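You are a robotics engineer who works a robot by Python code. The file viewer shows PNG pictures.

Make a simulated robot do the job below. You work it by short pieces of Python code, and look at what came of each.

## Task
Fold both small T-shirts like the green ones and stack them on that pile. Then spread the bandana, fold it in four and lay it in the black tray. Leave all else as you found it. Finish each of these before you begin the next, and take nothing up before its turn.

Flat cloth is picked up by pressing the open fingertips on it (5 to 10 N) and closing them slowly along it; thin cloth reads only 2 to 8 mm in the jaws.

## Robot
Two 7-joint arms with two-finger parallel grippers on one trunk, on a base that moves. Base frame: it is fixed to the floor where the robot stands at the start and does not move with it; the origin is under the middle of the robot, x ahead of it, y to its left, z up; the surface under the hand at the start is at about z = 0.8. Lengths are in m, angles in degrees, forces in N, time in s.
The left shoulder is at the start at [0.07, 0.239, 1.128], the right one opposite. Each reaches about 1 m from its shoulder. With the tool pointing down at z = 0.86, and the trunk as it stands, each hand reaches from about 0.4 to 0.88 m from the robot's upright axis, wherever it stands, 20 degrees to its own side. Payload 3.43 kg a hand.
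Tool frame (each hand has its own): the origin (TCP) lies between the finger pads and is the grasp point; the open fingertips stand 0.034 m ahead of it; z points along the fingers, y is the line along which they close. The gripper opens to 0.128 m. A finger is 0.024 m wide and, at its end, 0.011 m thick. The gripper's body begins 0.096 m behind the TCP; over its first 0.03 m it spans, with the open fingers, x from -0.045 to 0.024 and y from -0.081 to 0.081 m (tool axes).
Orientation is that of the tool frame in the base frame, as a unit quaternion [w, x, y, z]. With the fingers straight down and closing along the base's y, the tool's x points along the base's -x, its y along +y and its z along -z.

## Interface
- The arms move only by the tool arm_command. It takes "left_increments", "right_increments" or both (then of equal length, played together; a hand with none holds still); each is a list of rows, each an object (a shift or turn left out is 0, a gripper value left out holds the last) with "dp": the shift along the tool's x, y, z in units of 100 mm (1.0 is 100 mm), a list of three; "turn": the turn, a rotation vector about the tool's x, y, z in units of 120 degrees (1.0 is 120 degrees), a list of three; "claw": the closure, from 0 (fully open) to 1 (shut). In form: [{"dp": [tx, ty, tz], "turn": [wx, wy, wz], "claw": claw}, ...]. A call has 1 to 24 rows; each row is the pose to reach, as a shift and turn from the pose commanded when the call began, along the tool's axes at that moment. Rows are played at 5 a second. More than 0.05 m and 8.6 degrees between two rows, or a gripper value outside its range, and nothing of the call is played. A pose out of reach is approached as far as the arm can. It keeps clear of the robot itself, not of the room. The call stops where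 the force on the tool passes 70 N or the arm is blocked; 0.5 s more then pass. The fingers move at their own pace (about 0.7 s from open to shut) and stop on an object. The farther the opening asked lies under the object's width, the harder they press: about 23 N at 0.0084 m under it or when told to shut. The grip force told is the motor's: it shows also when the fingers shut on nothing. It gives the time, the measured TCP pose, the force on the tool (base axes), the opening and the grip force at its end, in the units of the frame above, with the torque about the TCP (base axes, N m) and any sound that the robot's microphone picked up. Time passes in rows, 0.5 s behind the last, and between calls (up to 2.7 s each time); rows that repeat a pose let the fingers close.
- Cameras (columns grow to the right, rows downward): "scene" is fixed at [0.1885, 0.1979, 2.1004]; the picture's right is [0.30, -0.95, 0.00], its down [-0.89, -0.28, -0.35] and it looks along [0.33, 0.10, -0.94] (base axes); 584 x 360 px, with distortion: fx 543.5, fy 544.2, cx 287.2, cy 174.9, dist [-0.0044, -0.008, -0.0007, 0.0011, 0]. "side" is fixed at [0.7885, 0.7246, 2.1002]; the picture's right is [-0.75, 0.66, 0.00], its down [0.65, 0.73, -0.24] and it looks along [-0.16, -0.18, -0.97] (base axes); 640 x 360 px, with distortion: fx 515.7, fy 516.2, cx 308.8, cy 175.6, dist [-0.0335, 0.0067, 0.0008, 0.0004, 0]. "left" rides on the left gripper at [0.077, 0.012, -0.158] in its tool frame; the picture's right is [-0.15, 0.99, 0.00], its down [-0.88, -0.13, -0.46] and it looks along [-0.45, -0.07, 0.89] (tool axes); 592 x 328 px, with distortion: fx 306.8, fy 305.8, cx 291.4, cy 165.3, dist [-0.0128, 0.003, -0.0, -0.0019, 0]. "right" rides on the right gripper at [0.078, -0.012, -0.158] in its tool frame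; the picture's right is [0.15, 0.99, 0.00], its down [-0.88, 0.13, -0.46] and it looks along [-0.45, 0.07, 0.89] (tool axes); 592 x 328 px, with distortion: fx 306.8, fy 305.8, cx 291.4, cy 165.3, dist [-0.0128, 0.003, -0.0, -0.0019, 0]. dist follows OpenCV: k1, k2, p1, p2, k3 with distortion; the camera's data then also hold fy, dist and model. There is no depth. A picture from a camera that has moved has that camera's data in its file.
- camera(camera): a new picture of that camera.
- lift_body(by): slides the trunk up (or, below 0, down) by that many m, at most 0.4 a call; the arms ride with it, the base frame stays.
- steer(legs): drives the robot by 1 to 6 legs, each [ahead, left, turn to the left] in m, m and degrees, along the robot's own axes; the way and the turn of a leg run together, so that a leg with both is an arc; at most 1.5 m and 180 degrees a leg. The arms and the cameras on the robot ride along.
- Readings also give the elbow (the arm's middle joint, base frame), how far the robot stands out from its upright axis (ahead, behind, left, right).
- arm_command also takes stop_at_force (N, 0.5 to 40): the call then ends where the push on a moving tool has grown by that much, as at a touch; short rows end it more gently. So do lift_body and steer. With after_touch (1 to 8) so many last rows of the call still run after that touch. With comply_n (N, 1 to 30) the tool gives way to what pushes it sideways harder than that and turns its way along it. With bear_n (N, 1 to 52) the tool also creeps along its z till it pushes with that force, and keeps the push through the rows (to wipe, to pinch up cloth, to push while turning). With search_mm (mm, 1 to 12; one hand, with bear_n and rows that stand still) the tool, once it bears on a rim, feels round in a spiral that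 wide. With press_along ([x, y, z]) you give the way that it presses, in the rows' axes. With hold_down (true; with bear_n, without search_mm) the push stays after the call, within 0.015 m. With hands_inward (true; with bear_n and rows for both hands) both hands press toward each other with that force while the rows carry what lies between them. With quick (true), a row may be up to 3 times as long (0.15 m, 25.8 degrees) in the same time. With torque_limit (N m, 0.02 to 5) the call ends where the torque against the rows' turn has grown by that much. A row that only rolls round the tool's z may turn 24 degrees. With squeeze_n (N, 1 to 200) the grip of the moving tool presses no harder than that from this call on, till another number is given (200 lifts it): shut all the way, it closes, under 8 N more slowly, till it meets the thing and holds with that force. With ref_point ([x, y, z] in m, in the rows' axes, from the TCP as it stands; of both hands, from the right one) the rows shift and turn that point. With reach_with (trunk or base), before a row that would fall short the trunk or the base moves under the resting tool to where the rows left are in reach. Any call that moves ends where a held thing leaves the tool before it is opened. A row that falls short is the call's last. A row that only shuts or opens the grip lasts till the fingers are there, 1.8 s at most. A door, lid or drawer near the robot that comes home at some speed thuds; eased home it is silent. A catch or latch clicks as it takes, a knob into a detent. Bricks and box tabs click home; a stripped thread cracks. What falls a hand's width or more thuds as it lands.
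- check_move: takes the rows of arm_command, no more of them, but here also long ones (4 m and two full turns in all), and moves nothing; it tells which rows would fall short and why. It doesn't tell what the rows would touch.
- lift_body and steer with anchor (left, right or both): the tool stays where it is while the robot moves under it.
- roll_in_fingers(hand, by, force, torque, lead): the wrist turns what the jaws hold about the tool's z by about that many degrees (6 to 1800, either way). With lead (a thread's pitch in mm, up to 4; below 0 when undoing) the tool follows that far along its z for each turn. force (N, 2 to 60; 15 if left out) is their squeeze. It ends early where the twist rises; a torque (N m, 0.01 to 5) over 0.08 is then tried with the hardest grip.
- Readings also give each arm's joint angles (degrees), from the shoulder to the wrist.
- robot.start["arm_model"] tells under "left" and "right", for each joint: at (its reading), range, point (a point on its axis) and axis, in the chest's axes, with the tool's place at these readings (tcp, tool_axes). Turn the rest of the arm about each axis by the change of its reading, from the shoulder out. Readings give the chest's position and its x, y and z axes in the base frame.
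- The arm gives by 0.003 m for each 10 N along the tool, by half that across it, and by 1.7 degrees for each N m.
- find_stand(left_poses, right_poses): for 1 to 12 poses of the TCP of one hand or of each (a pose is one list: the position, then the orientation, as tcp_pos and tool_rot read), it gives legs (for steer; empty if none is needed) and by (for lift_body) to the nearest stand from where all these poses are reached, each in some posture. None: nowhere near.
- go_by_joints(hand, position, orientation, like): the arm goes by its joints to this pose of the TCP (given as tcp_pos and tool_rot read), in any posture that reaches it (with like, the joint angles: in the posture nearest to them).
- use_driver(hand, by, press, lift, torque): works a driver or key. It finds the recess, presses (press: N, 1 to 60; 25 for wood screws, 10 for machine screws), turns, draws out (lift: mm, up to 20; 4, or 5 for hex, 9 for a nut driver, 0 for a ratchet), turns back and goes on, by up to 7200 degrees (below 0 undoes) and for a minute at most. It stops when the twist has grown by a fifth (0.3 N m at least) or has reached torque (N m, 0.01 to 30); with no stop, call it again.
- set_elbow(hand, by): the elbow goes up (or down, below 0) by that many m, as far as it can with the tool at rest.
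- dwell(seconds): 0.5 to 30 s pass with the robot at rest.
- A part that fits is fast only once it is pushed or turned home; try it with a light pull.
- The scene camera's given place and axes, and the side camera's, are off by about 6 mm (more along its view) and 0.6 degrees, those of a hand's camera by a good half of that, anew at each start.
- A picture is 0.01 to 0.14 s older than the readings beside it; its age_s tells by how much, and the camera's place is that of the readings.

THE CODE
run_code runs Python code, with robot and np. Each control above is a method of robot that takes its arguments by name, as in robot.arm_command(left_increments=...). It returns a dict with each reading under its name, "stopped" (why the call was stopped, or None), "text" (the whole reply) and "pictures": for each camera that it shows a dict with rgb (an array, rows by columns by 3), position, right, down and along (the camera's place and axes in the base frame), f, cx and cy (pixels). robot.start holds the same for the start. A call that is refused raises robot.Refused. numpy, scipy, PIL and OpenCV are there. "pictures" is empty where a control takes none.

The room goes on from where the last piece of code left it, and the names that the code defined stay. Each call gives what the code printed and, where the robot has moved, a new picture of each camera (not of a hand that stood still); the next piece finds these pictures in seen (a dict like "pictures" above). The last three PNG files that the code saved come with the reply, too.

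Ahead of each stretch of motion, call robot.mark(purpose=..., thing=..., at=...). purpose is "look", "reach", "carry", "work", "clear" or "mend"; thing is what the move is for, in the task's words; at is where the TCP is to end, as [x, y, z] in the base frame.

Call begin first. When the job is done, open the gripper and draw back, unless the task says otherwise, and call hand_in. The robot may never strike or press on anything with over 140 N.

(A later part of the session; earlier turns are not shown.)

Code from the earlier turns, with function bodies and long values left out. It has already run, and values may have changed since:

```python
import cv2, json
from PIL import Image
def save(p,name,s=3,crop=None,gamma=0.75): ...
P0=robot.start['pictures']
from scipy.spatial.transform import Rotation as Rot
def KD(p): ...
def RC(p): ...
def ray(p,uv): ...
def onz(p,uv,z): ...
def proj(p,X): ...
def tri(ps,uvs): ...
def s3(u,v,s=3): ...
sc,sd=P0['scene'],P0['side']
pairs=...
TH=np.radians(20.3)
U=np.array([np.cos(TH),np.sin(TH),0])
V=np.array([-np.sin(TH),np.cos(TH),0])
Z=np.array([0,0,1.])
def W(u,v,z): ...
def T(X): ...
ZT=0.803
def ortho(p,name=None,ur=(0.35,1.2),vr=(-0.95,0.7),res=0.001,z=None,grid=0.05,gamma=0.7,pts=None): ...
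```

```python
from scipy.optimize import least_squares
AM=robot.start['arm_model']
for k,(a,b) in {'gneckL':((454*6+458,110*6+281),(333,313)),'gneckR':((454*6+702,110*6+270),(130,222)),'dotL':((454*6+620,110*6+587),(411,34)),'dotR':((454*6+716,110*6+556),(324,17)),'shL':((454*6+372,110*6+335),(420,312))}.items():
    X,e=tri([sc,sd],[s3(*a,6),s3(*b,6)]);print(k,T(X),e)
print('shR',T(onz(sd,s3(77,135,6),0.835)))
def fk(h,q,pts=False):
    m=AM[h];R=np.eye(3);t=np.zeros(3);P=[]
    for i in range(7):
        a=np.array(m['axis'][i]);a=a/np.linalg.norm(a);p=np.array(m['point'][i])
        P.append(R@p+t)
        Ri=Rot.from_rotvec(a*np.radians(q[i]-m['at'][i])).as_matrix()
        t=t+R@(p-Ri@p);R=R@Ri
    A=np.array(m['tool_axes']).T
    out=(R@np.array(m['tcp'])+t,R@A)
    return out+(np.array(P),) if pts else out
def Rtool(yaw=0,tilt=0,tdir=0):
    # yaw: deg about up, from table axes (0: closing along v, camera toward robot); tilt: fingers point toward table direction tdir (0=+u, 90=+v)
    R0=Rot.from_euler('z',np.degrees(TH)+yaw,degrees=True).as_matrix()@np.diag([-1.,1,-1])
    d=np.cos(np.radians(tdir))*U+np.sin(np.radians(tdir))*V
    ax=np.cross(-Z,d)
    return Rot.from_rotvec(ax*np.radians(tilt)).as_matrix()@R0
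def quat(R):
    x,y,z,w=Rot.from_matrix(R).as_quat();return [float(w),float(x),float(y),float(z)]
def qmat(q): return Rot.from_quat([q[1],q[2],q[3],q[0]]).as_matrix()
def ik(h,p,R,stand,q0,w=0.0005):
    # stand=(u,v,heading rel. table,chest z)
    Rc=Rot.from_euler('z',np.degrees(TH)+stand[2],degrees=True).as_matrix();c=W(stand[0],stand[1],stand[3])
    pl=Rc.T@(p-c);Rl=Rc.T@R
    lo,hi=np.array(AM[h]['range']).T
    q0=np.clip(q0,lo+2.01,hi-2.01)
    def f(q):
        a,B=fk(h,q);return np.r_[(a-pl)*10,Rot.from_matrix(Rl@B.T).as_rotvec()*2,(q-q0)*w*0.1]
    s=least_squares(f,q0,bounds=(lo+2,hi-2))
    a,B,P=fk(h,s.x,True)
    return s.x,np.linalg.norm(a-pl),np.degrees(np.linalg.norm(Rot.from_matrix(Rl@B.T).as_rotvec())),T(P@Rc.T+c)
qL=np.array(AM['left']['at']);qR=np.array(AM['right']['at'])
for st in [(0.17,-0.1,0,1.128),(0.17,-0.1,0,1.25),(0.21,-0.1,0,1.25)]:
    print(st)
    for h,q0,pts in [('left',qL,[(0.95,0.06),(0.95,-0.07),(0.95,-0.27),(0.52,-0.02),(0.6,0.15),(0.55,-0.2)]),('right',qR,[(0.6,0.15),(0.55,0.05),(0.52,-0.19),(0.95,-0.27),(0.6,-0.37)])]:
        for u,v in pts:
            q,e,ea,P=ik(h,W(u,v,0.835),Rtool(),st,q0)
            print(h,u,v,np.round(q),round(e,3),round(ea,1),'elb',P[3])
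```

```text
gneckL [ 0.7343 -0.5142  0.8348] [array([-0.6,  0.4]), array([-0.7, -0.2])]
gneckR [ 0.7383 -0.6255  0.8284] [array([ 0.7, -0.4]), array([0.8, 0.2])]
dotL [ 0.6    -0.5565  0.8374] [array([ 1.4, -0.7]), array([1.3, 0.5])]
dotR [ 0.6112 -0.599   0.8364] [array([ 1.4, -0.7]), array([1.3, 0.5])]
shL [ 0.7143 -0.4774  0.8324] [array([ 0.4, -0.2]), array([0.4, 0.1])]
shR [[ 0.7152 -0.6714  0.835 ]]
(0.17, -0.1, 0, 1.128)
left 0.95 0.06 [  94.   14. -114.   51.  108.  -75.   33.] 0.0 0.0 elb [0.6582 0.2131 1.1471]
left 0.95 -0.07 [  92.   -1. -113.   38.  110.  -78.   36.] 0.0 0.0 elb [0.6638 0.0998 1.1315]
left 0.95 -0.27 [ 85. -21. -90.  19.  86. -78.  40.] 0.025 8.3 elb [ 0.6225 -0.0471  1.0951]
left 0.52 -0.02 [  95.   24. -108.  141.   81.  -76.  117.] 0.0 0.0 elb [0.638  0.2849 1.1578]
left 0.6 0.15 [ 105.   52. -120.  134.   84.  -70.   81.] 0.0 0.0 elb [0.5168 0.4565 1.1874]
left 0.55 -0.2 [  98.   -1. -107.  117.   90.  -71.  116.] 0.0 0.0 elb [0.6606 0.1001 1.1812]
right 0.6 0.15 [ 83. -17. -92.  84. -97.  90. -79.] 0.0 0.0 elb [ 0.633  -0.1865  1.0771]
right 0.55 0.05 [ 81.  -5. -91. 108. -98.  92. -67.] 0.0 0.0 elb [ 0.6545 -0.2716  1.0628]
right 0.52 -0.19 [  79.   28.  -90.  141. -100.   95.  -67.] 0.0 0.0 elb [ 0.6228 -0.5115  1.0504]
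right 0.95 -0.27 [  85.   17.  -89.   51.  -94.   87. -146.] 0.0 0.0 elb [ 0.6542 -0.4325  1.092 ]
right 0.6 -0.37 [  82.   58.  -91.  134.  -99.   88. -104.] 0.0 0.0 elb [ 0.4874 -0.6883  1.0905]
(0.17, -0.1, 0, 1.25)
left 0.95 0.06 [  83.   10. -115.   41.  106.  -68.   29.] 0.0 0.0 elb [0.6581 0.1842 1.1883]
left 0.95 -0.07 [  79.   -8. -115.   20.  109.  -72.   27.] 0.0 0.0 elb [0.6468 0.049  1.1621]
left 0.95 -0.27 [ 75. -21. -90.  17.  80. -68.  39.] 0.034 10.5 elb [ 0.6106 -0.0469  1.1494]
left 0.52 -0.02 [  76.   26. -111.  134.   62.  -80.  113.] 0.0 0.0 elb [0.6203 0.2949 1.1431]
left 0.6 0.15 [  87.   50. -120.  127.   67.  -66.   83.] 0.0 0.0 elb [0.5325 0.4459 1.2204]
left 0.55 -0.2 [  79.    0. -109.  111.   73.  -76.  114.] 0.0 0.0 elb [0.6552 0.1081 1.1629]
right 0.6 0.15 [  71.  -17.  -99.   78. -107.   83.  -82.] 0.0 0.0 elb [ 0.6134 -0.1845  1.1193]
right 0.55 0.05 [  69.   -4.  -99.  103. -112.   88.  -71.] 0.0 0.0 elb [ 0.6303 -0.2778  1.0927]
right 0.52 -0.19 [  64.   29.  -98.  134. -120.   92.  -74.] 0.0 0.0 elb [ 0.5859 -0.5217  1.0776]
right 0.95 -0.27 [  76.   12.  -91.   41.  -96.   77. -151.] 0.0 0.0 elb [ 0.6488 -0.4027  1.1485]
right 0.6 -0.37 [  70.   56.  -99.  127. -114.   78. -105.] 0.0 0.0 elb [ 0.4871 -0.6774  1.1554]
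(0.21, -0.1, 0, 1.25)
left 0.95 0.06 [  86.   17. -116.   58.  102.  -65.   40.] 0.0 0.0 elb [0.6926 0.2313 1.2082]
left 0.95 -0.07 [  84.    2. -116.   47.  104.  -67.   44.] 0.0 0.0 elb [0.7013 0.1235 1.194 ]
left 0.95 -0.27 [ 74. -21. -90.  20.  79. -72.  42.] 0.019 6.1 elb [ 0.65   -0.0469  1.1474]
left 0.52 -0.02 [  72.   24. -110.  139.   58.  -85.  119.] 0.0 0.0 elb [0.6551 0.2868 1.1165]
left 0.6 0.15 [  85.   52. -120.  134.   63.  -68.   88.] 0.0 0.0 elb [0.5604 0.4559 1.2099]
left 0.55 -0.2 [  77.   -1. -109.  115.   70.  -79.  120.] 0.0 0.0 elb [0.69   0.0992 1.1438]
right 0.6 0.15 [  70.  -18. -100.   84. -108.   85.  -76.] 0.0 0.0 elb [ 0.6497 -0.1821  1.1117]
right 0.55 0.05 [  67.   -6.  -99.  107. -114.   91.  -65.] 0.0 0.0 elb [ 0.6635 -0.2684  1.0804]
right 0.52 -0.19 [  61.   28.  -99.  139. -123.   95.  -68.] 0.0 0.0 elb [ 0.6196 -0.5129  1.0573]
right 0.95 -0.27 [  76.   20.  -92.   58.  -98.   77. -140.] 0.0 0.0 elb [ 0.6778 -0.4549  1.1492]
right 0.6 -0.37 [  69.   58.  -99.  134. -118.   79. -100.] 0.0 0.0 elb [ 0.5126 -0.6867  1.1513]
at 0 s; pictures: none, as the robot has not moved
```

```python
from scipy.interpolate import CubicSpline, PchipInterpolator
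from scipy.spatial.transform import Slerp
S=dict(robot.start)
CMD={}
def sync(h=None):
    for k in ([h] if h else ['left','right']):
        CMD[k]=[np.array(S[k+'_tcp_pos'],float),qmat(S[k+'_tool_rot']),CMD[k][2] if k in CMD else 0.128]
sync()
def torows(h,poses,base=None):
    p0,R0=(CMD[h][:2] if base is None else base)
    out=[]
    for p,R,w in poses:
        r={'dp':[float(x) for x in R0.T@(p-p0)/0.1],'turn':[float(x) for x in Rot.from_matrix(R0.T@R).as_rotvec()/np.radians(120)]}
        if w is not None: r['claw']=float(np.clip(1-w/0.128,0,1))
        out.append(r)
    return out
def standnow():
    x,y,hd=S['robot x, y, heading'];t=T(np.array([x,y,0.]));return (t[0],t[1],hd-np.degrees(TH),S['chest position'][2])
def virt(poses,stand):
    # poses as they would look from the present stand if the robot stood at stand
    n=standnow()
    Ra=Rot.from_euler('z',n[2]-stand[2],degrees=True).as_matrix()
    return [(Ra@(p-W(stand[0],stand[1],stand[3]))+W(n[0],n[1],n[3]),Ra@R,w) for p,R,w in poses]
def check(L=None,Rr=None,stand=None):
    kw={}
    if L: kw['left_increments']=torows('left',virt(L,stand) if stand else L)
    if Rr: kw['right_increments']=torows('right',virt(Rr,stand) if stand else Rr)
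    try: return robot.check_move(**kw)['text']
    except robot.Refused as e: return 'REF '+str(e)
def P(u,v,z,yaw=0,tilt=0,tdir=0,w=None):
    # pose by the place of the fingertips' middle
    R=Rtool(yaw,tilt,tdir);return (W(u,v,z)-0.034*R[:,2],R,w)
L1=[P(0.955,0.047,0.9),P(0.955,0.047,0.803),P(0.955,-0.008,0.85,0,15,90),P(0.955,-0.05,0.815,0,30,90),P(0.955,-0.1,0.88,0,15,90)]
R1=[P(0.604,0.138,0.9),P(0.604,0.138,0.803),P(0.604,-0.008,0.92,0,15,90),P(0.604,-0.14,0.815,0,30,90),P(0.604,-0.2,0.88,0,15,90)]
L2=[P(0.955,-0.257,0.9),P(0.955,-0.257,0.803),P(0.955,-0.2,0.85,0,15,-90),P(0.955,-0.16,0.815,0,30,-90),P(0.955,-0.11,0.88,0,15,-90)]
R2=[P(0.604,-0.35,0.9),P(0.604,-0.35,0.803),P(0.604,-0.2,0.92,0,15,-90),P(0.604,-0.07,0.815,0,30,-90),P(0.604,-0.03,0.88,0,15,-90)]
for st in [(0.22,0.1,-25,1.128),(0.25,0.1,-30,1.2),(0.25,0.05,-25,1.2)]:
    print(st);print(check(L1,R1,st));print(check([L1[0]]+L2,[R1[0]]+R2,st))
```

```text
(0.22, 0.1, -25, 1.128)
every row is in reach
left hand would fall short: row 2, 3 (row 2: the arm is stretched; short by 0.027 m and 0.0 degrees; another posture of the arm reaches the last pose; with reach_with the robot looks for a place from which the rows are in reach)
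(0.25, 0.1, -30, 1.2)
every row is in reach
every row is in reach
(0.25, 0.05, -25, 1.2)
every row is in reach
every row is in reach
at 0 s; pictures: scene, side
```

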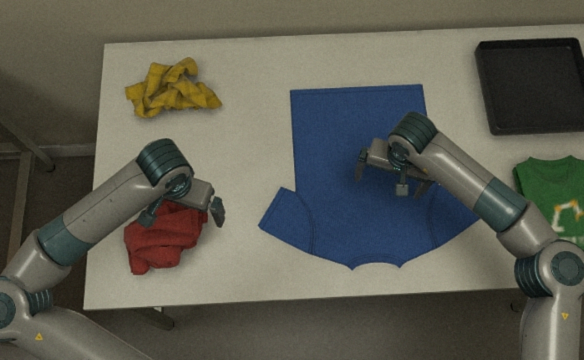

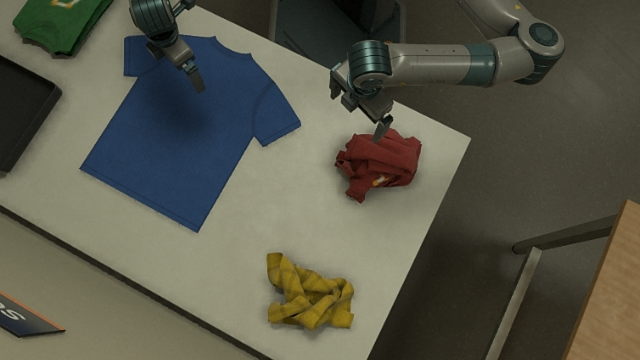

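```python
print(check([P(0.6,0.1,0.85)],[P(0.6,0.08,0.85)],(0.2,0.1,0,1.128)))
for st in [(0.25,0.05,-20.4,1.128),(0.24,0.04,-20.4,1.128),(0.24,0.04,-20.4,1.2),(0.23,0.02,-20.4,1.128)]:
    print(st);print(check(L1+L2,R1+R2,st))
    for i in (1,3):
      for A,B in ((L1,R1),(L2,R2)):
        a=ik('left',A[i][0],A[i][1],st,np.array([90,14,-100,50,100,-80,30.]));b=ik('right',B[i][0],B[i][1],st,qR)
        print(np.round(a[0]),a[3][3],np.round(b[0]),b[3][3])
```

```text
left hand would fall short: row 1 (row 1: the arm would meet the other arm; short by 0.076 m and 0.0 degrees; another posture of the arm reaches the last pose; with reach_with the robot looks for a place from which the rows are in reach)
(0.25, 0.05, -20.4, 1.128)
every row is in reach
[  93.   38. -104.   88.   93.  -78.   70.] [0.8125 0.3457 1.1431] [ 82. -16. -93. 108. -98.  91. -76.] [ 0.6528 -0.1967  1.0691]
[  88.   -9. -102.   29.  100.  -83.   58.] [0.7507 0.0101 1.1097] [  83.   53.  -91.  127.  -97.   87. -127.] [ 0.3779 -0.6007  1.093 ]
[  93.    4. -114.   54.   96. -101.   67.] [0.7971 0.1004 1.1387] [  70.   43.  -80.  130.  -90.   69. -118.] [ 0.4294 -0.5631  1.0197]
[ 84.  29. -93.  80.  97. -55.  68.] [0.8208 0.2826 1.0912] [  91.   -8. -104.  116.  -88.  106.  -76.] [ 0.6526 -0.26    1.129 ]
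(0.24, 0.04, -20.4, 1.128)
every row is in reach
[  93.   38. -105.   87.   94.  -78.   68.] [0.8015 0.3403 1.1427] [ 82. -17. -93. 105. -98.  91. -78.] [ 0.6429 -0.198   1.071 ]
[  88.   -8. -102.   28.  100.  -83.   57.] [0.7436 0.0046 1.1092] [  83.   51.  -91.  126.  -97.   88. -126.] [ 0.3824 -0.6048  1.0917]
[  93.    5. -114.   53.   95. -100.   66.] [0.7892 0.0961 1.1379] [  70.   41.  -80.  128.  -90.   70. -117.] [ 0.4323 -0.5646  1.0163]
[ 84.  30. -93.  79.  99. -55.  66.] [0.8104 0.2778 1.0915] [  91.   -9. -104.  113.  -88.  106.  -77.] [ 0.6438 -0.2613  1.1285]
(0.24, 0.04, -20.4, 1.2)
every row is in reach
[  87.   37. -106.   84.   90.  -72.   68.] [0.8029 0.3314 1.175 ] [  74.  -17.  -99.  102. -105.   89.  -80.] [ 0.6319 -0.1987  1.0881]
[  81.  -14. -103.   15.   98.  -79.   50.] [ 0.7157 -0.0254  1.1324] [  78.   50.  -96.  123. -105.   81. -126.] [ 0.3841 -0.5999  1.1325]
[  86.    3. -115.   48.   92.  -96.   65.] [0.7826 0.0834 1.1613] [  65.   41.  -85.  125.  -97.   65. -121.] [ 0.421  -0.5593  1.0552]
[ 79.  28. -95.  76.  96. -51.  63.] [0.8055 0.2693 1.1228] [  83.   -9. -109.  110.  -97.  105.  -78.] [ 0.6395 -0.2593  1.138 ]
(0.23, 0.02, -20.4, 1.128)
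every row is in reach
[  93.   40. -105.   86.   94.  -78.   65.] [0.7882 0.333  1.1421] [ 82. -20. -94. 101. -97.  91. -80.] [ 0.6323 -0.199   1.0736]
[  88.   -5. -102.   33.  100.  -82.   57.] [0.7476 0.0073 1.1123] [  83.   48.  -91.  125.  -97.   88. -123.] [ 0.3942 -0.6147  1.0895]
[  93.    7. -114.   54.   94. -100.   65.] [0.7846 0.0927 1.14  ] [  70.   38.  -80.  127.  -92.   70. -115.] [ 0.4425 -0.5697  1.0107]
[ 84.  32. -93.  79. 100. -56.  63.] [0.7989 0.272  1.092 ] [  91.  -12. -104.  109.  -88.  106.  -79.] [ 0.6356 -0.2623  1.1278]
at 0 s; pictures: scene, side
```

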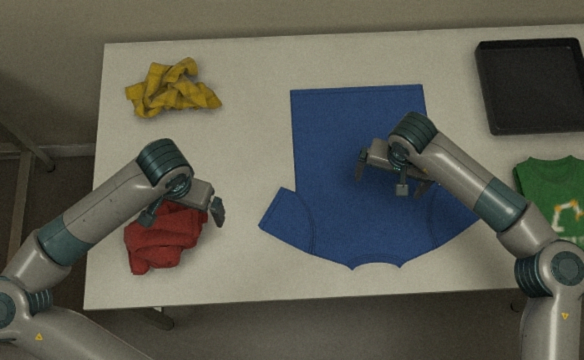

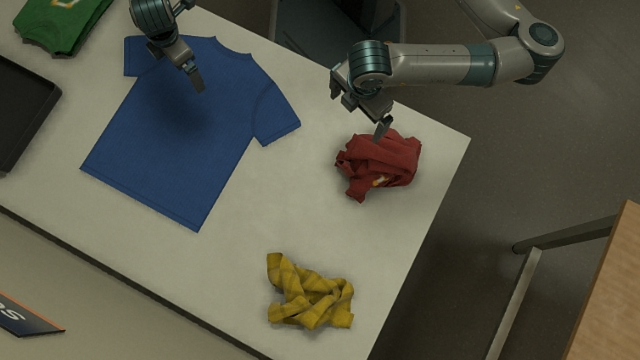

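```python
def upd(r,show=True):
    global S
    for k,v in r.items():
        if k not in('pictures','text'): S[k]=v
    if show:
        s='t=%.1f stop=%s'%(r.get('clock',0),r.get('stopped'))
        for h in('left','right'):
            p=np.array(S[h+'_tcp_pos']);R=qmat(S[h+'_tool_rot'])
            s+='\n  %s tip=%s F=%s open=%.4f g=%.1f'%(h,T(p+0.034*R[:,2]),np.round(T(S[h+'_wrist_force']),1),S[h+'_opening'],S[h+'_grip_force'])
        print(s)
    return r
def drive(u,v,hd,**kw):
    n=standnow();a=np.radians(n[2]);d=np.array([u-n[0],v-n[1]]);da=np.radians(hd-n[2])
    # way and turn run together (an arc): turn the chord back by half the turn
    b=a+da/2;k=1 if abs(da)<1e-4 else (da/2)/np.sin(da/2)
    leg=[float(k*(d[0]*np.cos(b)+d[1]*np.sin(b))),float(k*(-d[0]*np.sin(b)+d[1]*np.cos(b))),float(hd-n[2])]
    r=upd(robot.steer(legs=[leg],**kw));sync();print('stand',np.round(standnow(),3));return r
robot.mark(purpose='reach',thing='blue T-shirt',at=W(0.955,0.047,0.84).tolist())
r=drive(0.24,0.04,standnow()[2]);print(r['text'])
```

```text
t=2.5 stop=None
  left tip=[0.8216 0.3462 0.9986] F=[ 1.5 -0.5 -0.4] open=0.1280 g=0.0
  right tip=[ 0.8923 -0.0932  0.929 ] F=[ 0.   0.3 -0.5] open=0.1280 g=0.0
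stand [  0.238   0.039 -20.1     1.128]
clock: 2.5
left_tcp_pos: [0.6506, 0.6097, 1.0326]
left_tool_rot: [-0.002, -0.002, 1.0, 0.0]
left_wrist_force: [1.6, 0.1, -0.4]
left_torque: [-0.02, 0.29, 0.0]
left_opening: 0.128
left_grip_force: 0.0
left_joint angles: [139.7, 79.2, -122.6, 116.3, 104.9, -101.0, 35.9]
left_elbow: [0.362, 0.773, 1.199]
right_tcp_pos: [0.8693, 0.2222, 0.963]
right_tool_rot: [-0.001, -0.002, 1.0, -0.001]
right_wrist_force: [-0.1, 0.3, -0.5]
right_torque: [-0.04, 0.0, 0.01]
right_opening: 0.128
right_grip_force: 0.0
right_joint angles: [94.2, -1.4, -84.6, 65.8, -88.4, 96.5, -112.5]
right_elbow: [0.709, -0.077, 1.163]
trunk travel left (down, up): [-0.608, 0.332]
robot x, y, heading: [0.2094, 0.1186, 0.2]
stands out: [0.71, 0.3, 0.74, 0.3]
chest position: [0.2155, 0.1202, 1.1279]
chest axes: [[1.0, 0.0044, -0.0034], [-0.0045, 1.0, -0.0022], [0.0034, 0.0022, 1.0]]
at 3 s; pictures: scene, right, left, side
```

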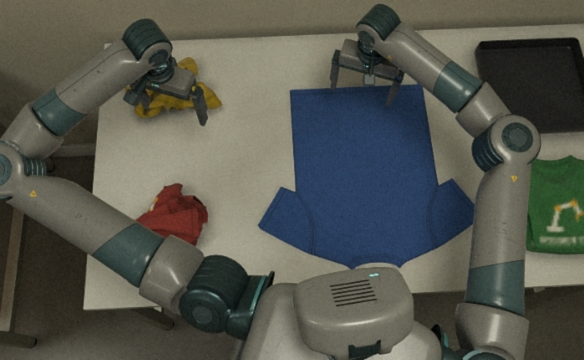

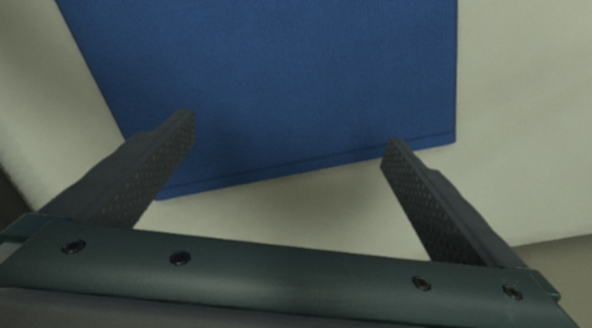

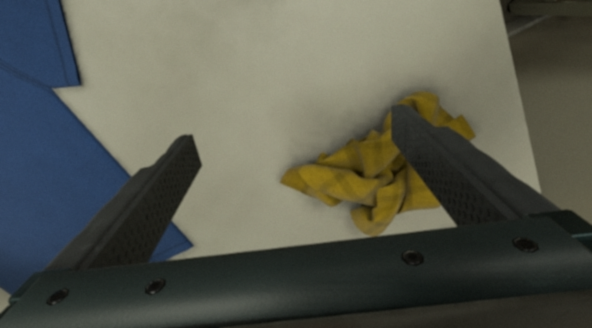

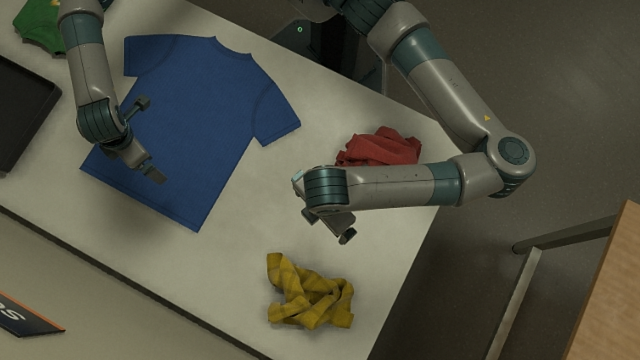

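```python
ortho(seen['scene'],'a.png',ur=(0.4,0.85),vr=(-0.75,-0.35),res=0.0005,z=0.835)
Image.fromarray(np.vstack([ortho(seen['right'],ur=(0.7,1.1),vr=(-0.4,0.6)),ortho(seen['left'],ur=(0.6,1.15),vr=(-0.4,0.6))])).save('b.png')
def curve(h,wps,start=None):
    st=CMD[h] if start is None else start
    ps=[st[0]]+[w[0] for w in wps];Rs=[st[1]]+[w[1] for w in wps];ws=[st[2]]
    for w in wps: ws.append(ws[-1] if w[2] is None else w[2])
    d=np.array([max(np.linalg.norm(ps[i+1]-ps[i])/0.045,np.degrees(Rot.from_matrix(Rs[i].T@Rs[i+1]).magnitude())/7.8,1e-3) for i in range(len(wps))])
    return np.array(ps),Rs,np.array(ws),d
def plan(L=None,Rr=None,n=None,speed=0.8,ease=0.5,start=None):
    cs={h:curve(h,w,None if start is None else start[h]) for h,w in(('left',L),('right',Rr)) if w}
    ds=[c[3] for c in cs.values()]
    same=len(set(len(d) for d in ds))==1
    if same: dm=np.max(ds,axis=0)
    tot=dm.sum() if same else max(d.sum() for d in ds)
    N=n or max(2,int(np.ceil(tot/speed)))
    while True:
        t=np.arange(1,N+1)/N
        # trapezoid speed, ramps of about three rows
        tt=np.linspace(0,1,1001);ra=min(0.5,3.0*ease*2/N) if ease else 1e-3
        vel=np.clip(np.minimum(tt,1-tt)/ra,0,1)*0.85+0.15;cum=np.cumsum(vel);cum=(cum-cum[0])/(cum[-1]-cum[0])
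        s=np.interp(t,tt,cum);out={};ok=True
        for h,(ps,Rs,ws,d) in cs.items():
            k=np.r_[0,np.cumsum(dm if same else d)];k/=k[-1]
            pp=PchipInterpolator(k,T(ps))(s);pp=pp[:,:1]*U+pp[:,1:2]*V+pp[:,2:]*Z
            RR=Slerp(k,Rot.from_matrix(np.array(Rs)))(np.clip(s,0,1)).as_matrix();ww=np.interp(s,k,ws)
            out[h]=[(pp[i],RR[i],float(ww[i])) for i in range(N)]
            a=np.vstack([ps[0],pp]);Ra=Rot.from_matrix(np.concatenate([Rs[0][None],RR]))
            if np.linalg.norm(np.diff(a,axis=0),axis=1).max()>0.048 or np.degrees((Ra[:-1].inv()*Ra[1:]).magnitude()).max()>8.3: ok=False
        if ok: return out
        N+=1
def play(pl,show=True,**kw):
    N=len(next(iter(pl.values())));nc=int(np.ceil(N/24));ch=int(np.ceil(N/nc))
    for i in range(0,N,ch):
        a={h+'_increments':torows(h,p[i:i+ch]) for h,p in pl.items()}
        r=robot.arm_command(**a,**kw);upd(r,show)
        for h,p in pl.items():
            e=p[i:i+ch][-1];CMD[h]=[e[0],e[1],e[2] if e[2] is not None else CMD[h][2]]
            err=np.linalg.norm(np.array(S[h+'_tcp_pos'])-e[0])
            if r['stopped'] or 'bear_n' in kw or err>0.006:
                if err>0.006 and not r['stopped'] and 'bear_n' not in kw: print('!! %s off by %.3f'%(h,err));print(r['text'])
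                sync(h)
        if r['stopped']: break
    return r
def chk(pl,stand=None):
    N=len(next(iter(pl.values())));idx=sorted(set(np.linspace(0,N-1,min(N,24)).round().astype(int)))
    return 'N=%d '%N+check([pl['left'][i] for i in idx] if 'left' in pl else None,[pl['right'][i] for i in idx] if 'right' in pl else None,stand)
def mark(purpose,thing,pose): robot.mark(purpose=purpose,thing=thing,at=[float(x) for x in pose[0]])
La=[P(0.94,0.1,0.9,w=0.05),P(0.955,0.048,0.84,w=0.036)]
Ra=[P(0.63,0.1,0.89,w=0.05),P(0.604,0.138,0.84,w=0.04)]
pl=plan(La,Ra);print(chk(pl))
```

```text
N=13 every row is in reach
at 3 s; pictures: scene, side, a.png, b.png
```

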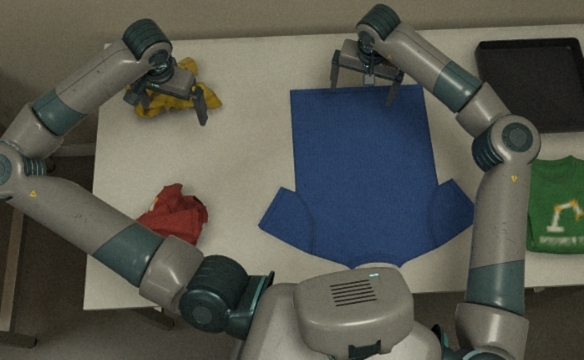

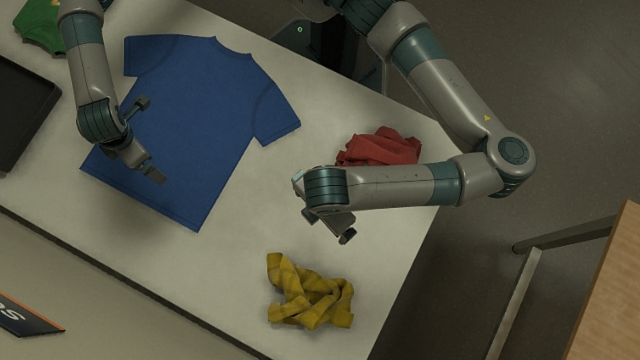

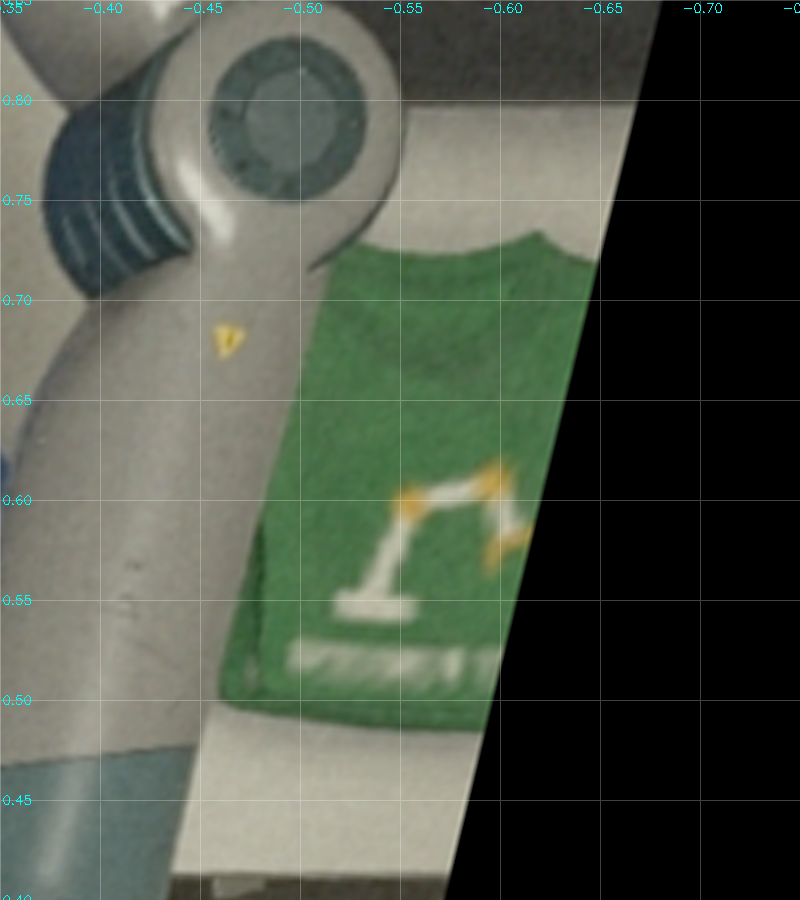

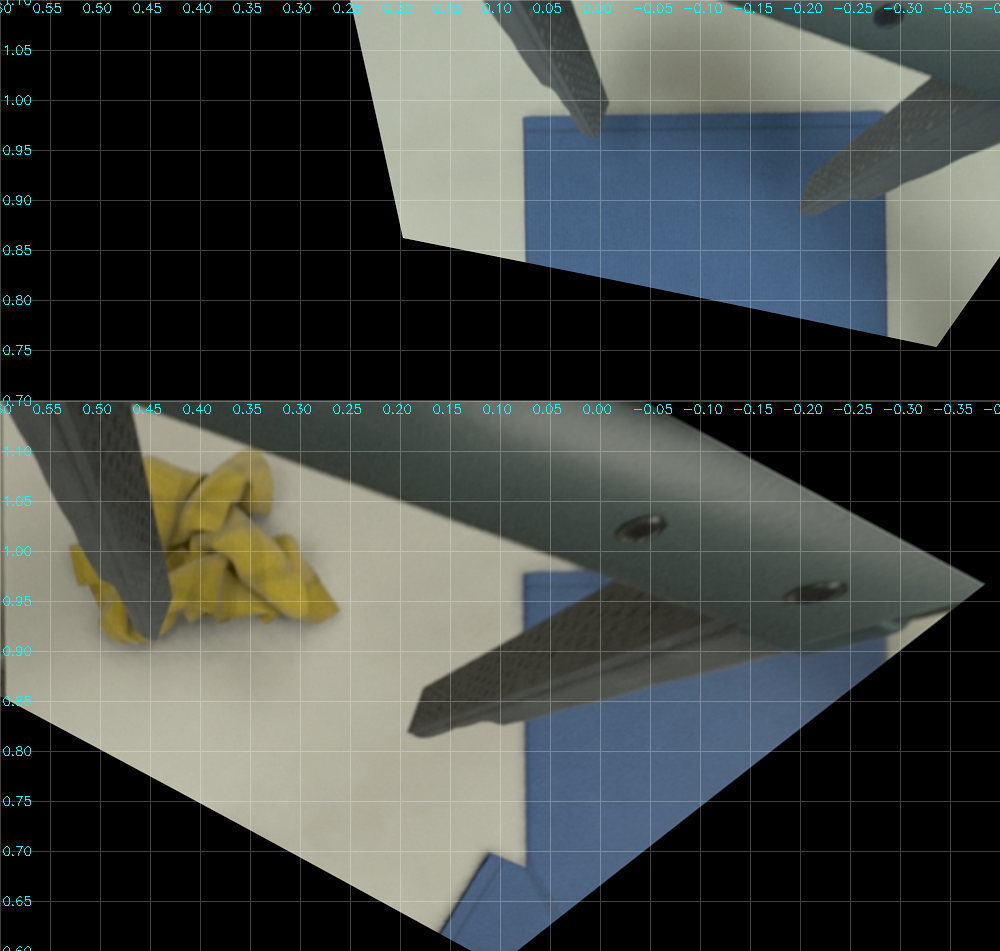

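```python
mark('reach','blue T-shirt',La[-1])
r=play(pl)
def pics(names=('left','right','side','scene')):
    return {n:robot.camera(camera=n)['pictures'][n] for n in names}
def tip(h):
    return T(np.array(S[h+'_tcp_pos'])+0.034*qmat(S[h+'_tool_rot'])[:,2])
def handmap(name='a.png',z=None,half=0.1,res=0.0003,pc=None):
    ims=[]
    for h in('left','right'):
        p=pc[h] if pc else robot.camera(camera=h)['pictures'][h];t=tip(h)
        u0=round(t[0]*100)/100;v0=round(t[1]*100)/100
        ims.append(ortho(p,ur=(u0-half,u0+half),vr=(v0-half,v0+half),res=res,z=z,grid=0.02,pts=[t]))
    m=min(i.shape[0] for i in ims)
    Image.fromarray(np.hstack([i[:m] for i in ims])).save(name)
handmap(pc=r['pictures'] if 'left' in r['pictures'] and 'right' in r['pictures'] else None)
print(r['pictures'].keys())
```

```text
t=7.0 stop=None
  left tip=[0.9543 0.0477 0.8416] F=[ 0.7 -0.1  0. ] open=0.0353 g=0.0
  right tip=[0.6033 0.1377 0.8407] F=[ 0.7 -0.1 -0.2] open=0.0412 g=0.1
dict_keys([])
at 7 s; pictures: scene, right, left, side, a.png
```

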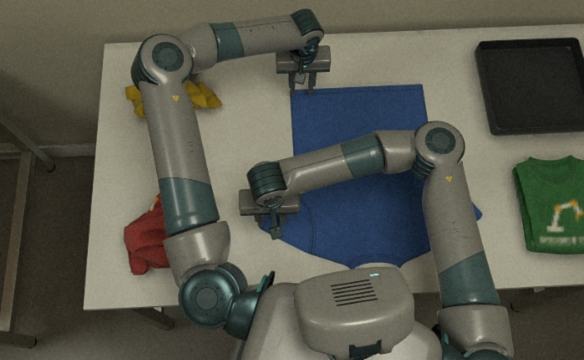

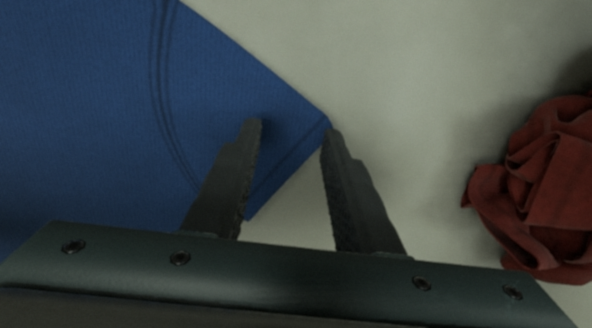

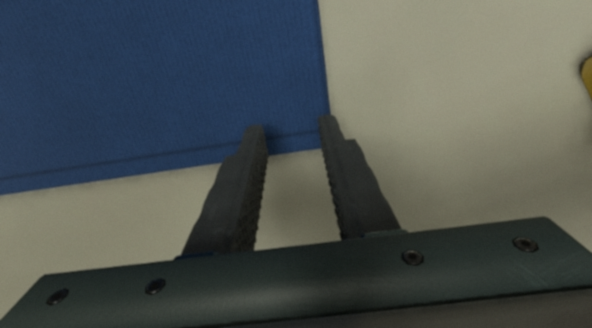

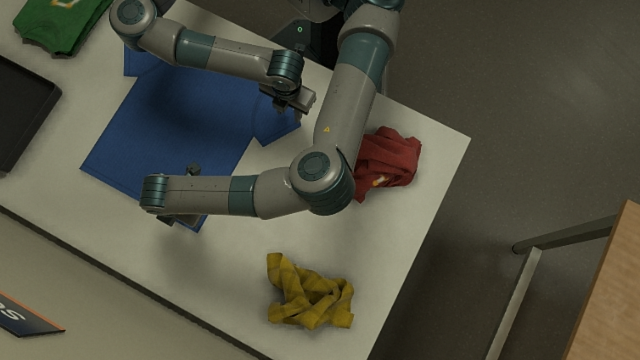

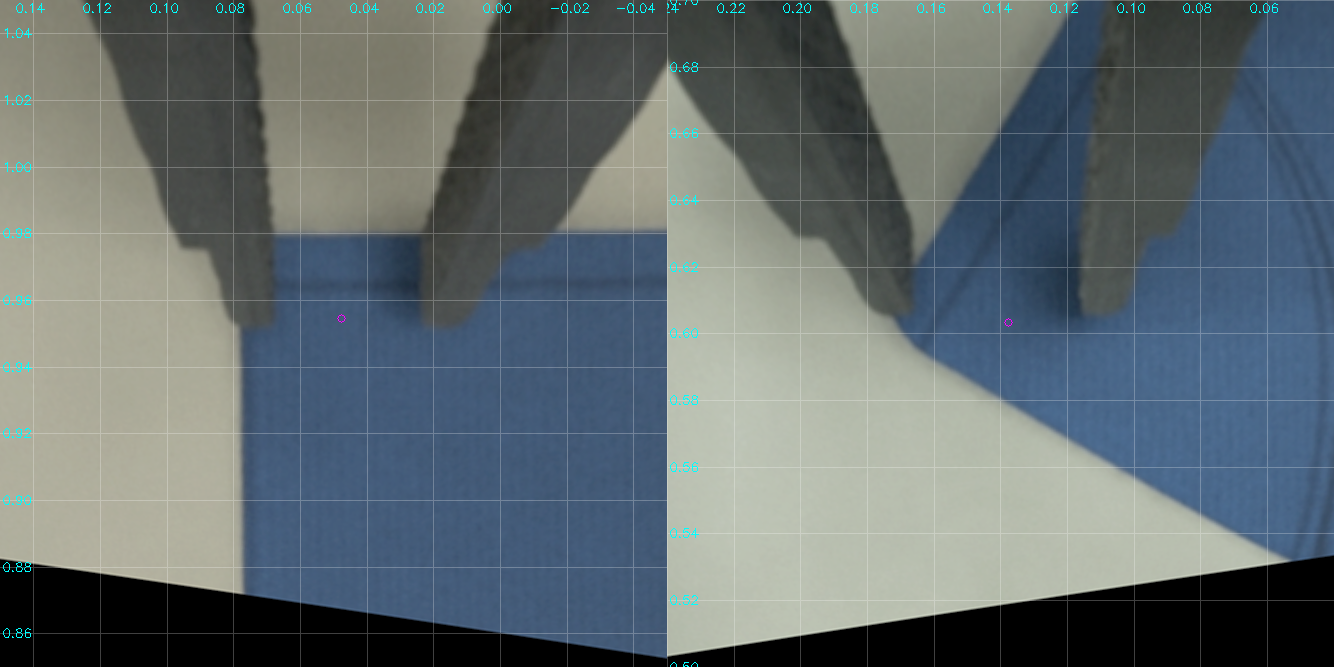

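```python
Lg=P(0.960,0.050,0.813);Rg=P(0.607,0.137,0.813)
mark('reach','blue T-shirt',Lg)
r=play(plan([Lg],[Rg],n=3))
def still(hs,n,ws=None):
    return {h:[(CMD[h][0],CMD[h][1],CMD[h][2] if ws is None else ws[i]) for i in range(n)] for h in hs}
r=play(still(['left','right'],5),bear_n=7);print(r['text'])
```

```text
t=8.2 stop=None
  left tip=[0.9593 0.0495 0.8147] F=[ 1.5  0.1 -0.2] open=0.0353 g=0.0
  right tip=[0.6059 0.1365 0.8137] F=[ 0.   0.3 -0.3] open=0.0412 g=0.1
t=9.9 stop=None
  left tip=[0.9593 0.0494 0.8019] F=[0.5 0.1 4.8] open=0.0350 g=0.1
  right tip=[0.6061 0.1365 0.8027] F=[-0.3  0.5  1.9] open=0.0392 g=0.0
clock: 9.9
left_tcp_pos: [0.8825, 0.3793, 0.8359]
left_tool_rot: [0.001, -0.175, 0.985, -0.003]
left_wrist_force: [0.4, 0.3, 4.8]
left_mean force: [0.95, 0.46, 1.28]
left_torque: [-0.09, 0.18, 0.0]
left_opening: 0.035
left_grip_force: 0.1
left_joint angles: [105.0, 34.6, -123.9, 87.7, 104.4, -65.5, 66.2]
left_elbow: [0.64, 0.58, 1.205]
right_tcp_pos: [0.5211, 0.3384, 0.8367]
right_tool_rot: [-0.001, -0.177, 0.984, -0.001]
right_wrist_force: [-0.5, 0.4, 1.9]
right_mean force: [0.02, 0.32, 0.45]
right_torque: [0.02, -0.08, 0.01]
right_opening: 0.0392
right_grip_force: 0.0
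right_joint angles: [84.9, -17.5, -95.0, 106.0, -95.8, 88.1, -76.3]
right_elbow: [0.679, 0.04, 1.089]
left joints allow a turn about the tool's z of: [240.0, -110.0]
right joints allow a turn about the tool's z of: [250.0, -90.0]
trunk travel left (down, up): [-0.608, 0.332]
robot x, y, heading: [0.2094, 0.1185, 0.2]
stands out: [0.73, 0.3, 0.55, 0.31]
chest position: [0.2157, 0.1197, 1.1276]
chest axes: [[1.0, 0.0045, -0.0036], [-0.0045, 1.0, -0.0017], [0.0036, 0.0017, 1.0]]
at 10 s; pictures: scene, right, left, side
```

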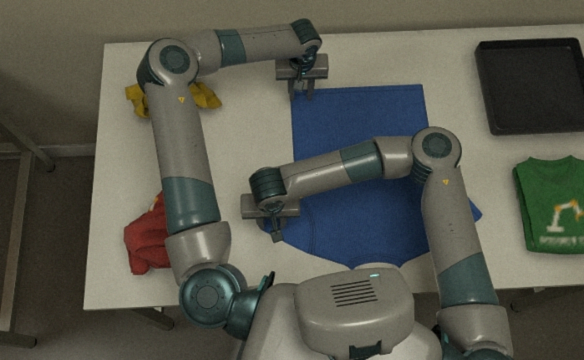

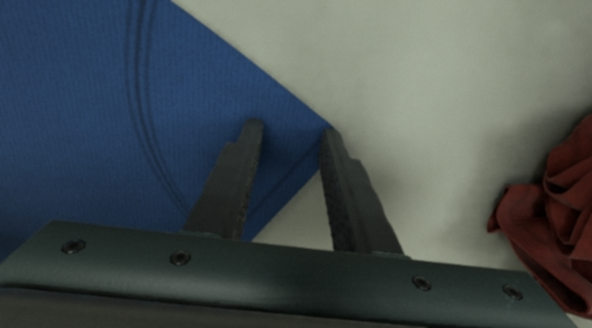

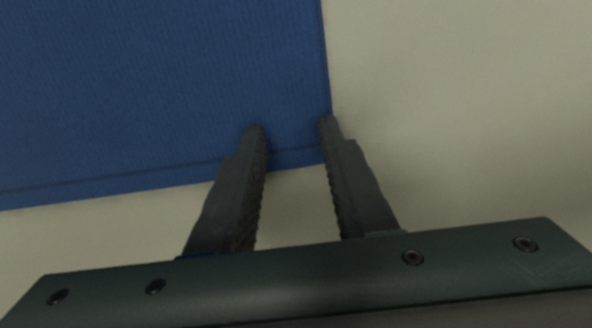

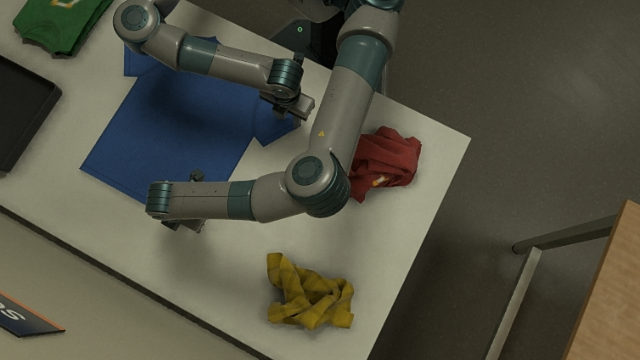

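```python
def pinch(hs,keep=None,force=7,pre=3,n=None,post=2,**kw):
    # keep: per hand a table direction (du,dv): the finger on that side stays where it is
    w0={h:S[h+'_opening'] for h in hs}
    n=n or max(4,int(np.ceil(max(w0.values())/0.008)))
    pl={}
    for h in hs:
        p,R,wc=CMD[h];d=np.zeros(3)
        if keep and keep.get(h) is not None: d=keep[h][0]*U+keep[h][1]*V
        rows=[(p,R,wc)]*pre
        for i in range(1,n+1):
            w=w0[h]*(1-i/n)
            rows.append((p+d*(w0[h]-max(w,0.005))/2,R,w))
        rows+=[rows[-1]]*post
        pl[h]=rows
    return play(pl,bear_n=force,**kw)
mark('work','blue T-shirt',P(0.96,0.033,0.802))
r=pinch(['left','right'],keep={'left':(0,-1),'right':(0,-1)})
def both(name='a.png',s=2,crop=(120,20,480,300)):
    pc=pics(('left','right'))
    save(np.hstack([pc[h]['rgb'][crop[1]:crop[3],crop[0]:crop[2]] for h in('left','right')]),name,s=s,gamma=0.6)
both()
```

```text
t=13.1 stop=None
  left tip=[0.9597 0.0349 0.8019] F=[1.3 1.8 6.8] open=0.0039 g=19.4
  right tip=[0.6056 0.1211 0.8022] F=[0.3 3.  7.5] open=0.0042 g=18.2
at 13 s; pictures: scene, right, left, side, a.png
```

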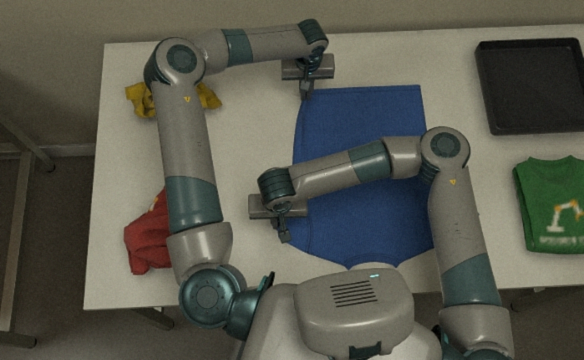

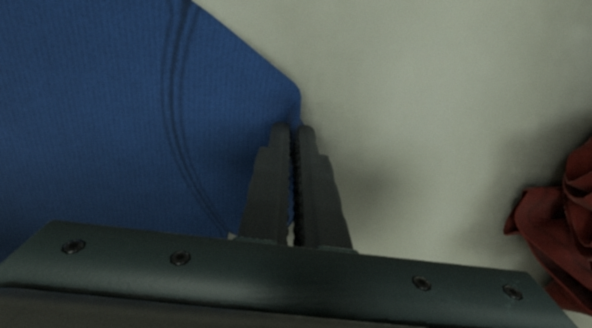

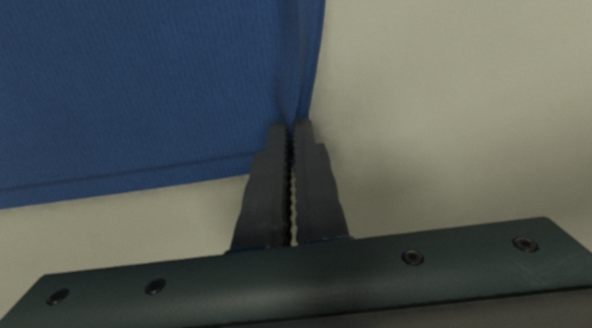

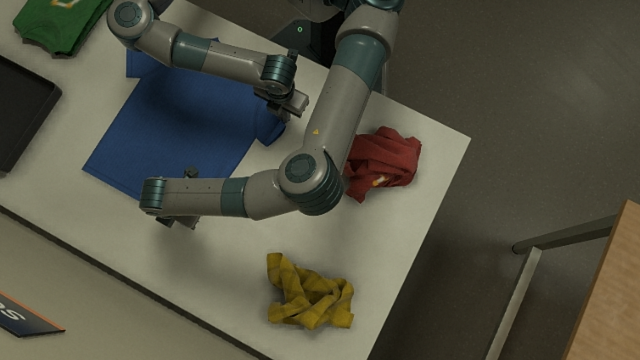

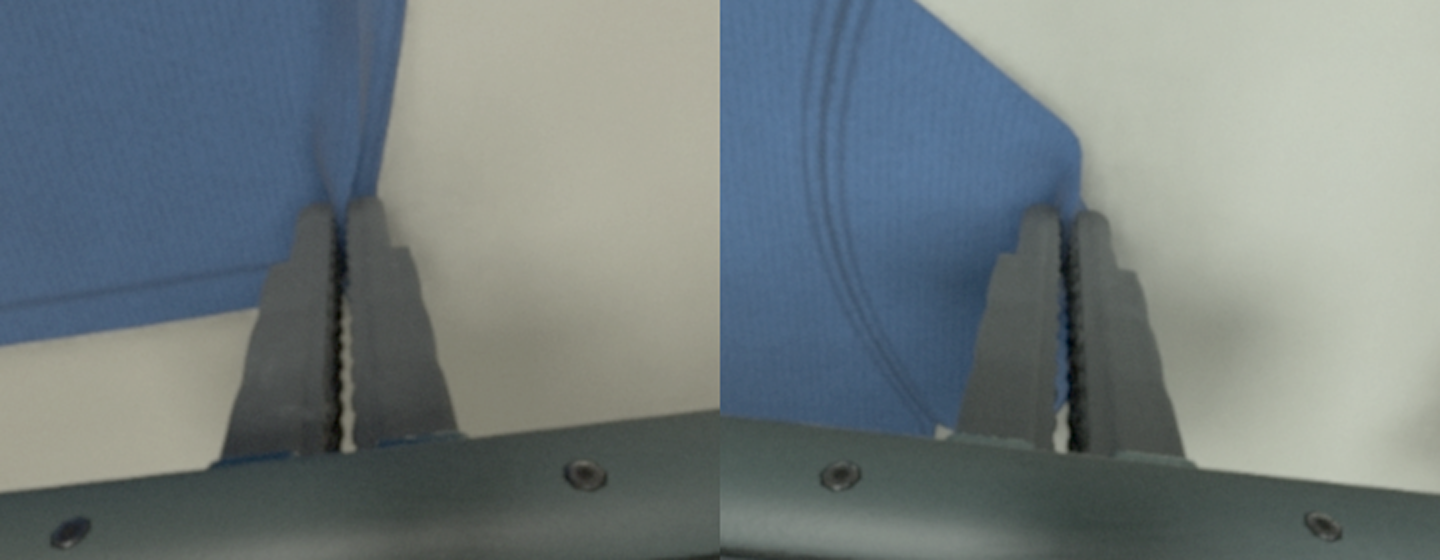

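```python
def maps(name='a.png',ur=(0.42,1.06),vr=(-0.45,0.25),res=0.0008,z=None,pc=None):
    pc=pc or pics(('scene','side'))
    Image.fromarray(np.hstack([ortho(pc[n],ur=ur,vr=vr,res=res,z=z) for n in('scene','side')])).save(name)
maps()
def arc(h,vf,zend=0.815,hf=0.85,tilt=35,short=0.004,u1=None,yaw=0,m=6):
    t=tip(h);r=t[1]-vf;sg=np.sign(r);out=[]
    for a in np.linspace(0,np.pi,m+1)[1:]:
        f=a/np.pi
        out.append(P(t[0] if u1 is None else t[0]+(u1-t[0])*f,vf+(r-sg*short*f)*np.cos(a),t[2]+(zend-t[2])*f+abs(r)*hf*np.sin(a),yaw,tilt*f,90*sg))
    return out
```

```text
at 13 s; pictures: a.png
```

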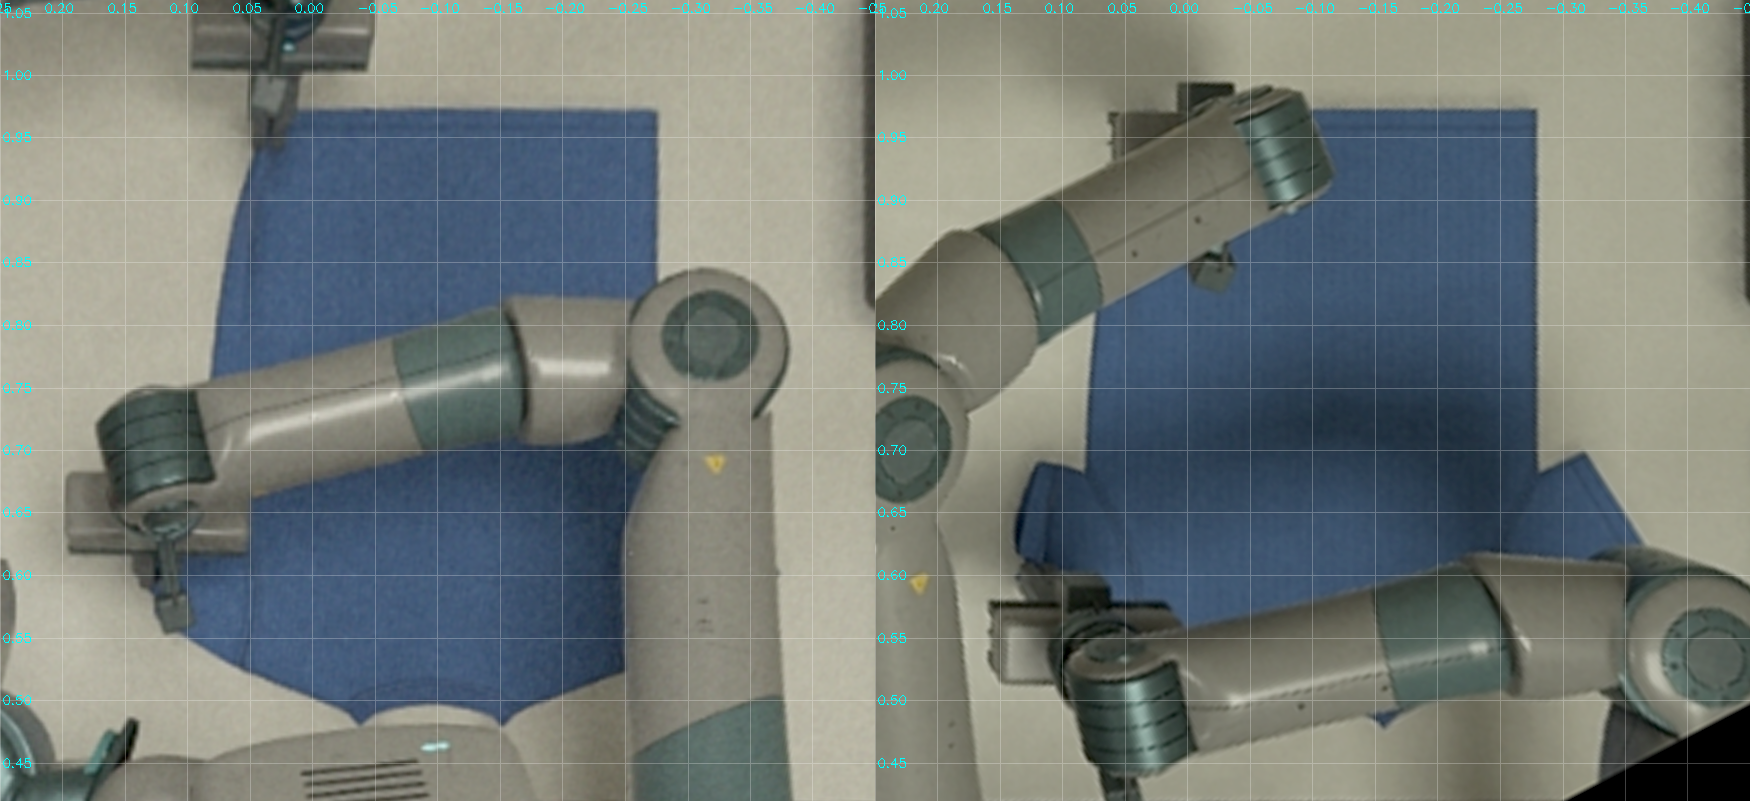

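```python
La=arc('left',0.0,short=-0.002,zend=0.816);Ra=arc('right',0.0,short=0.0,zend=0.818,hf=0.8)
pl=plan(La,Ra,speed=0.55);c=chk(pl);print(c)
if 'every row' in c:
    mark('work','blue T-shirt',Ra[-1]);r=play(pl);maps();both('b.png',crop=(0,0,592,328),s=1.5)
```

```text
N=15 every row is in reach
t=17.4 stop=None
  left tip=[ 0.959  -0.0372  0.8124] F=[ 0.6 -0.2 -0.3] open=0.0039 g=19.1
  right tip=[ 0.6057 -0.123   0.8175] F=[0.6 0.5 0.1] open=0.0042 g=17.8
at 18 s; pictures: scene, right, left, side, a.png, b.png
```

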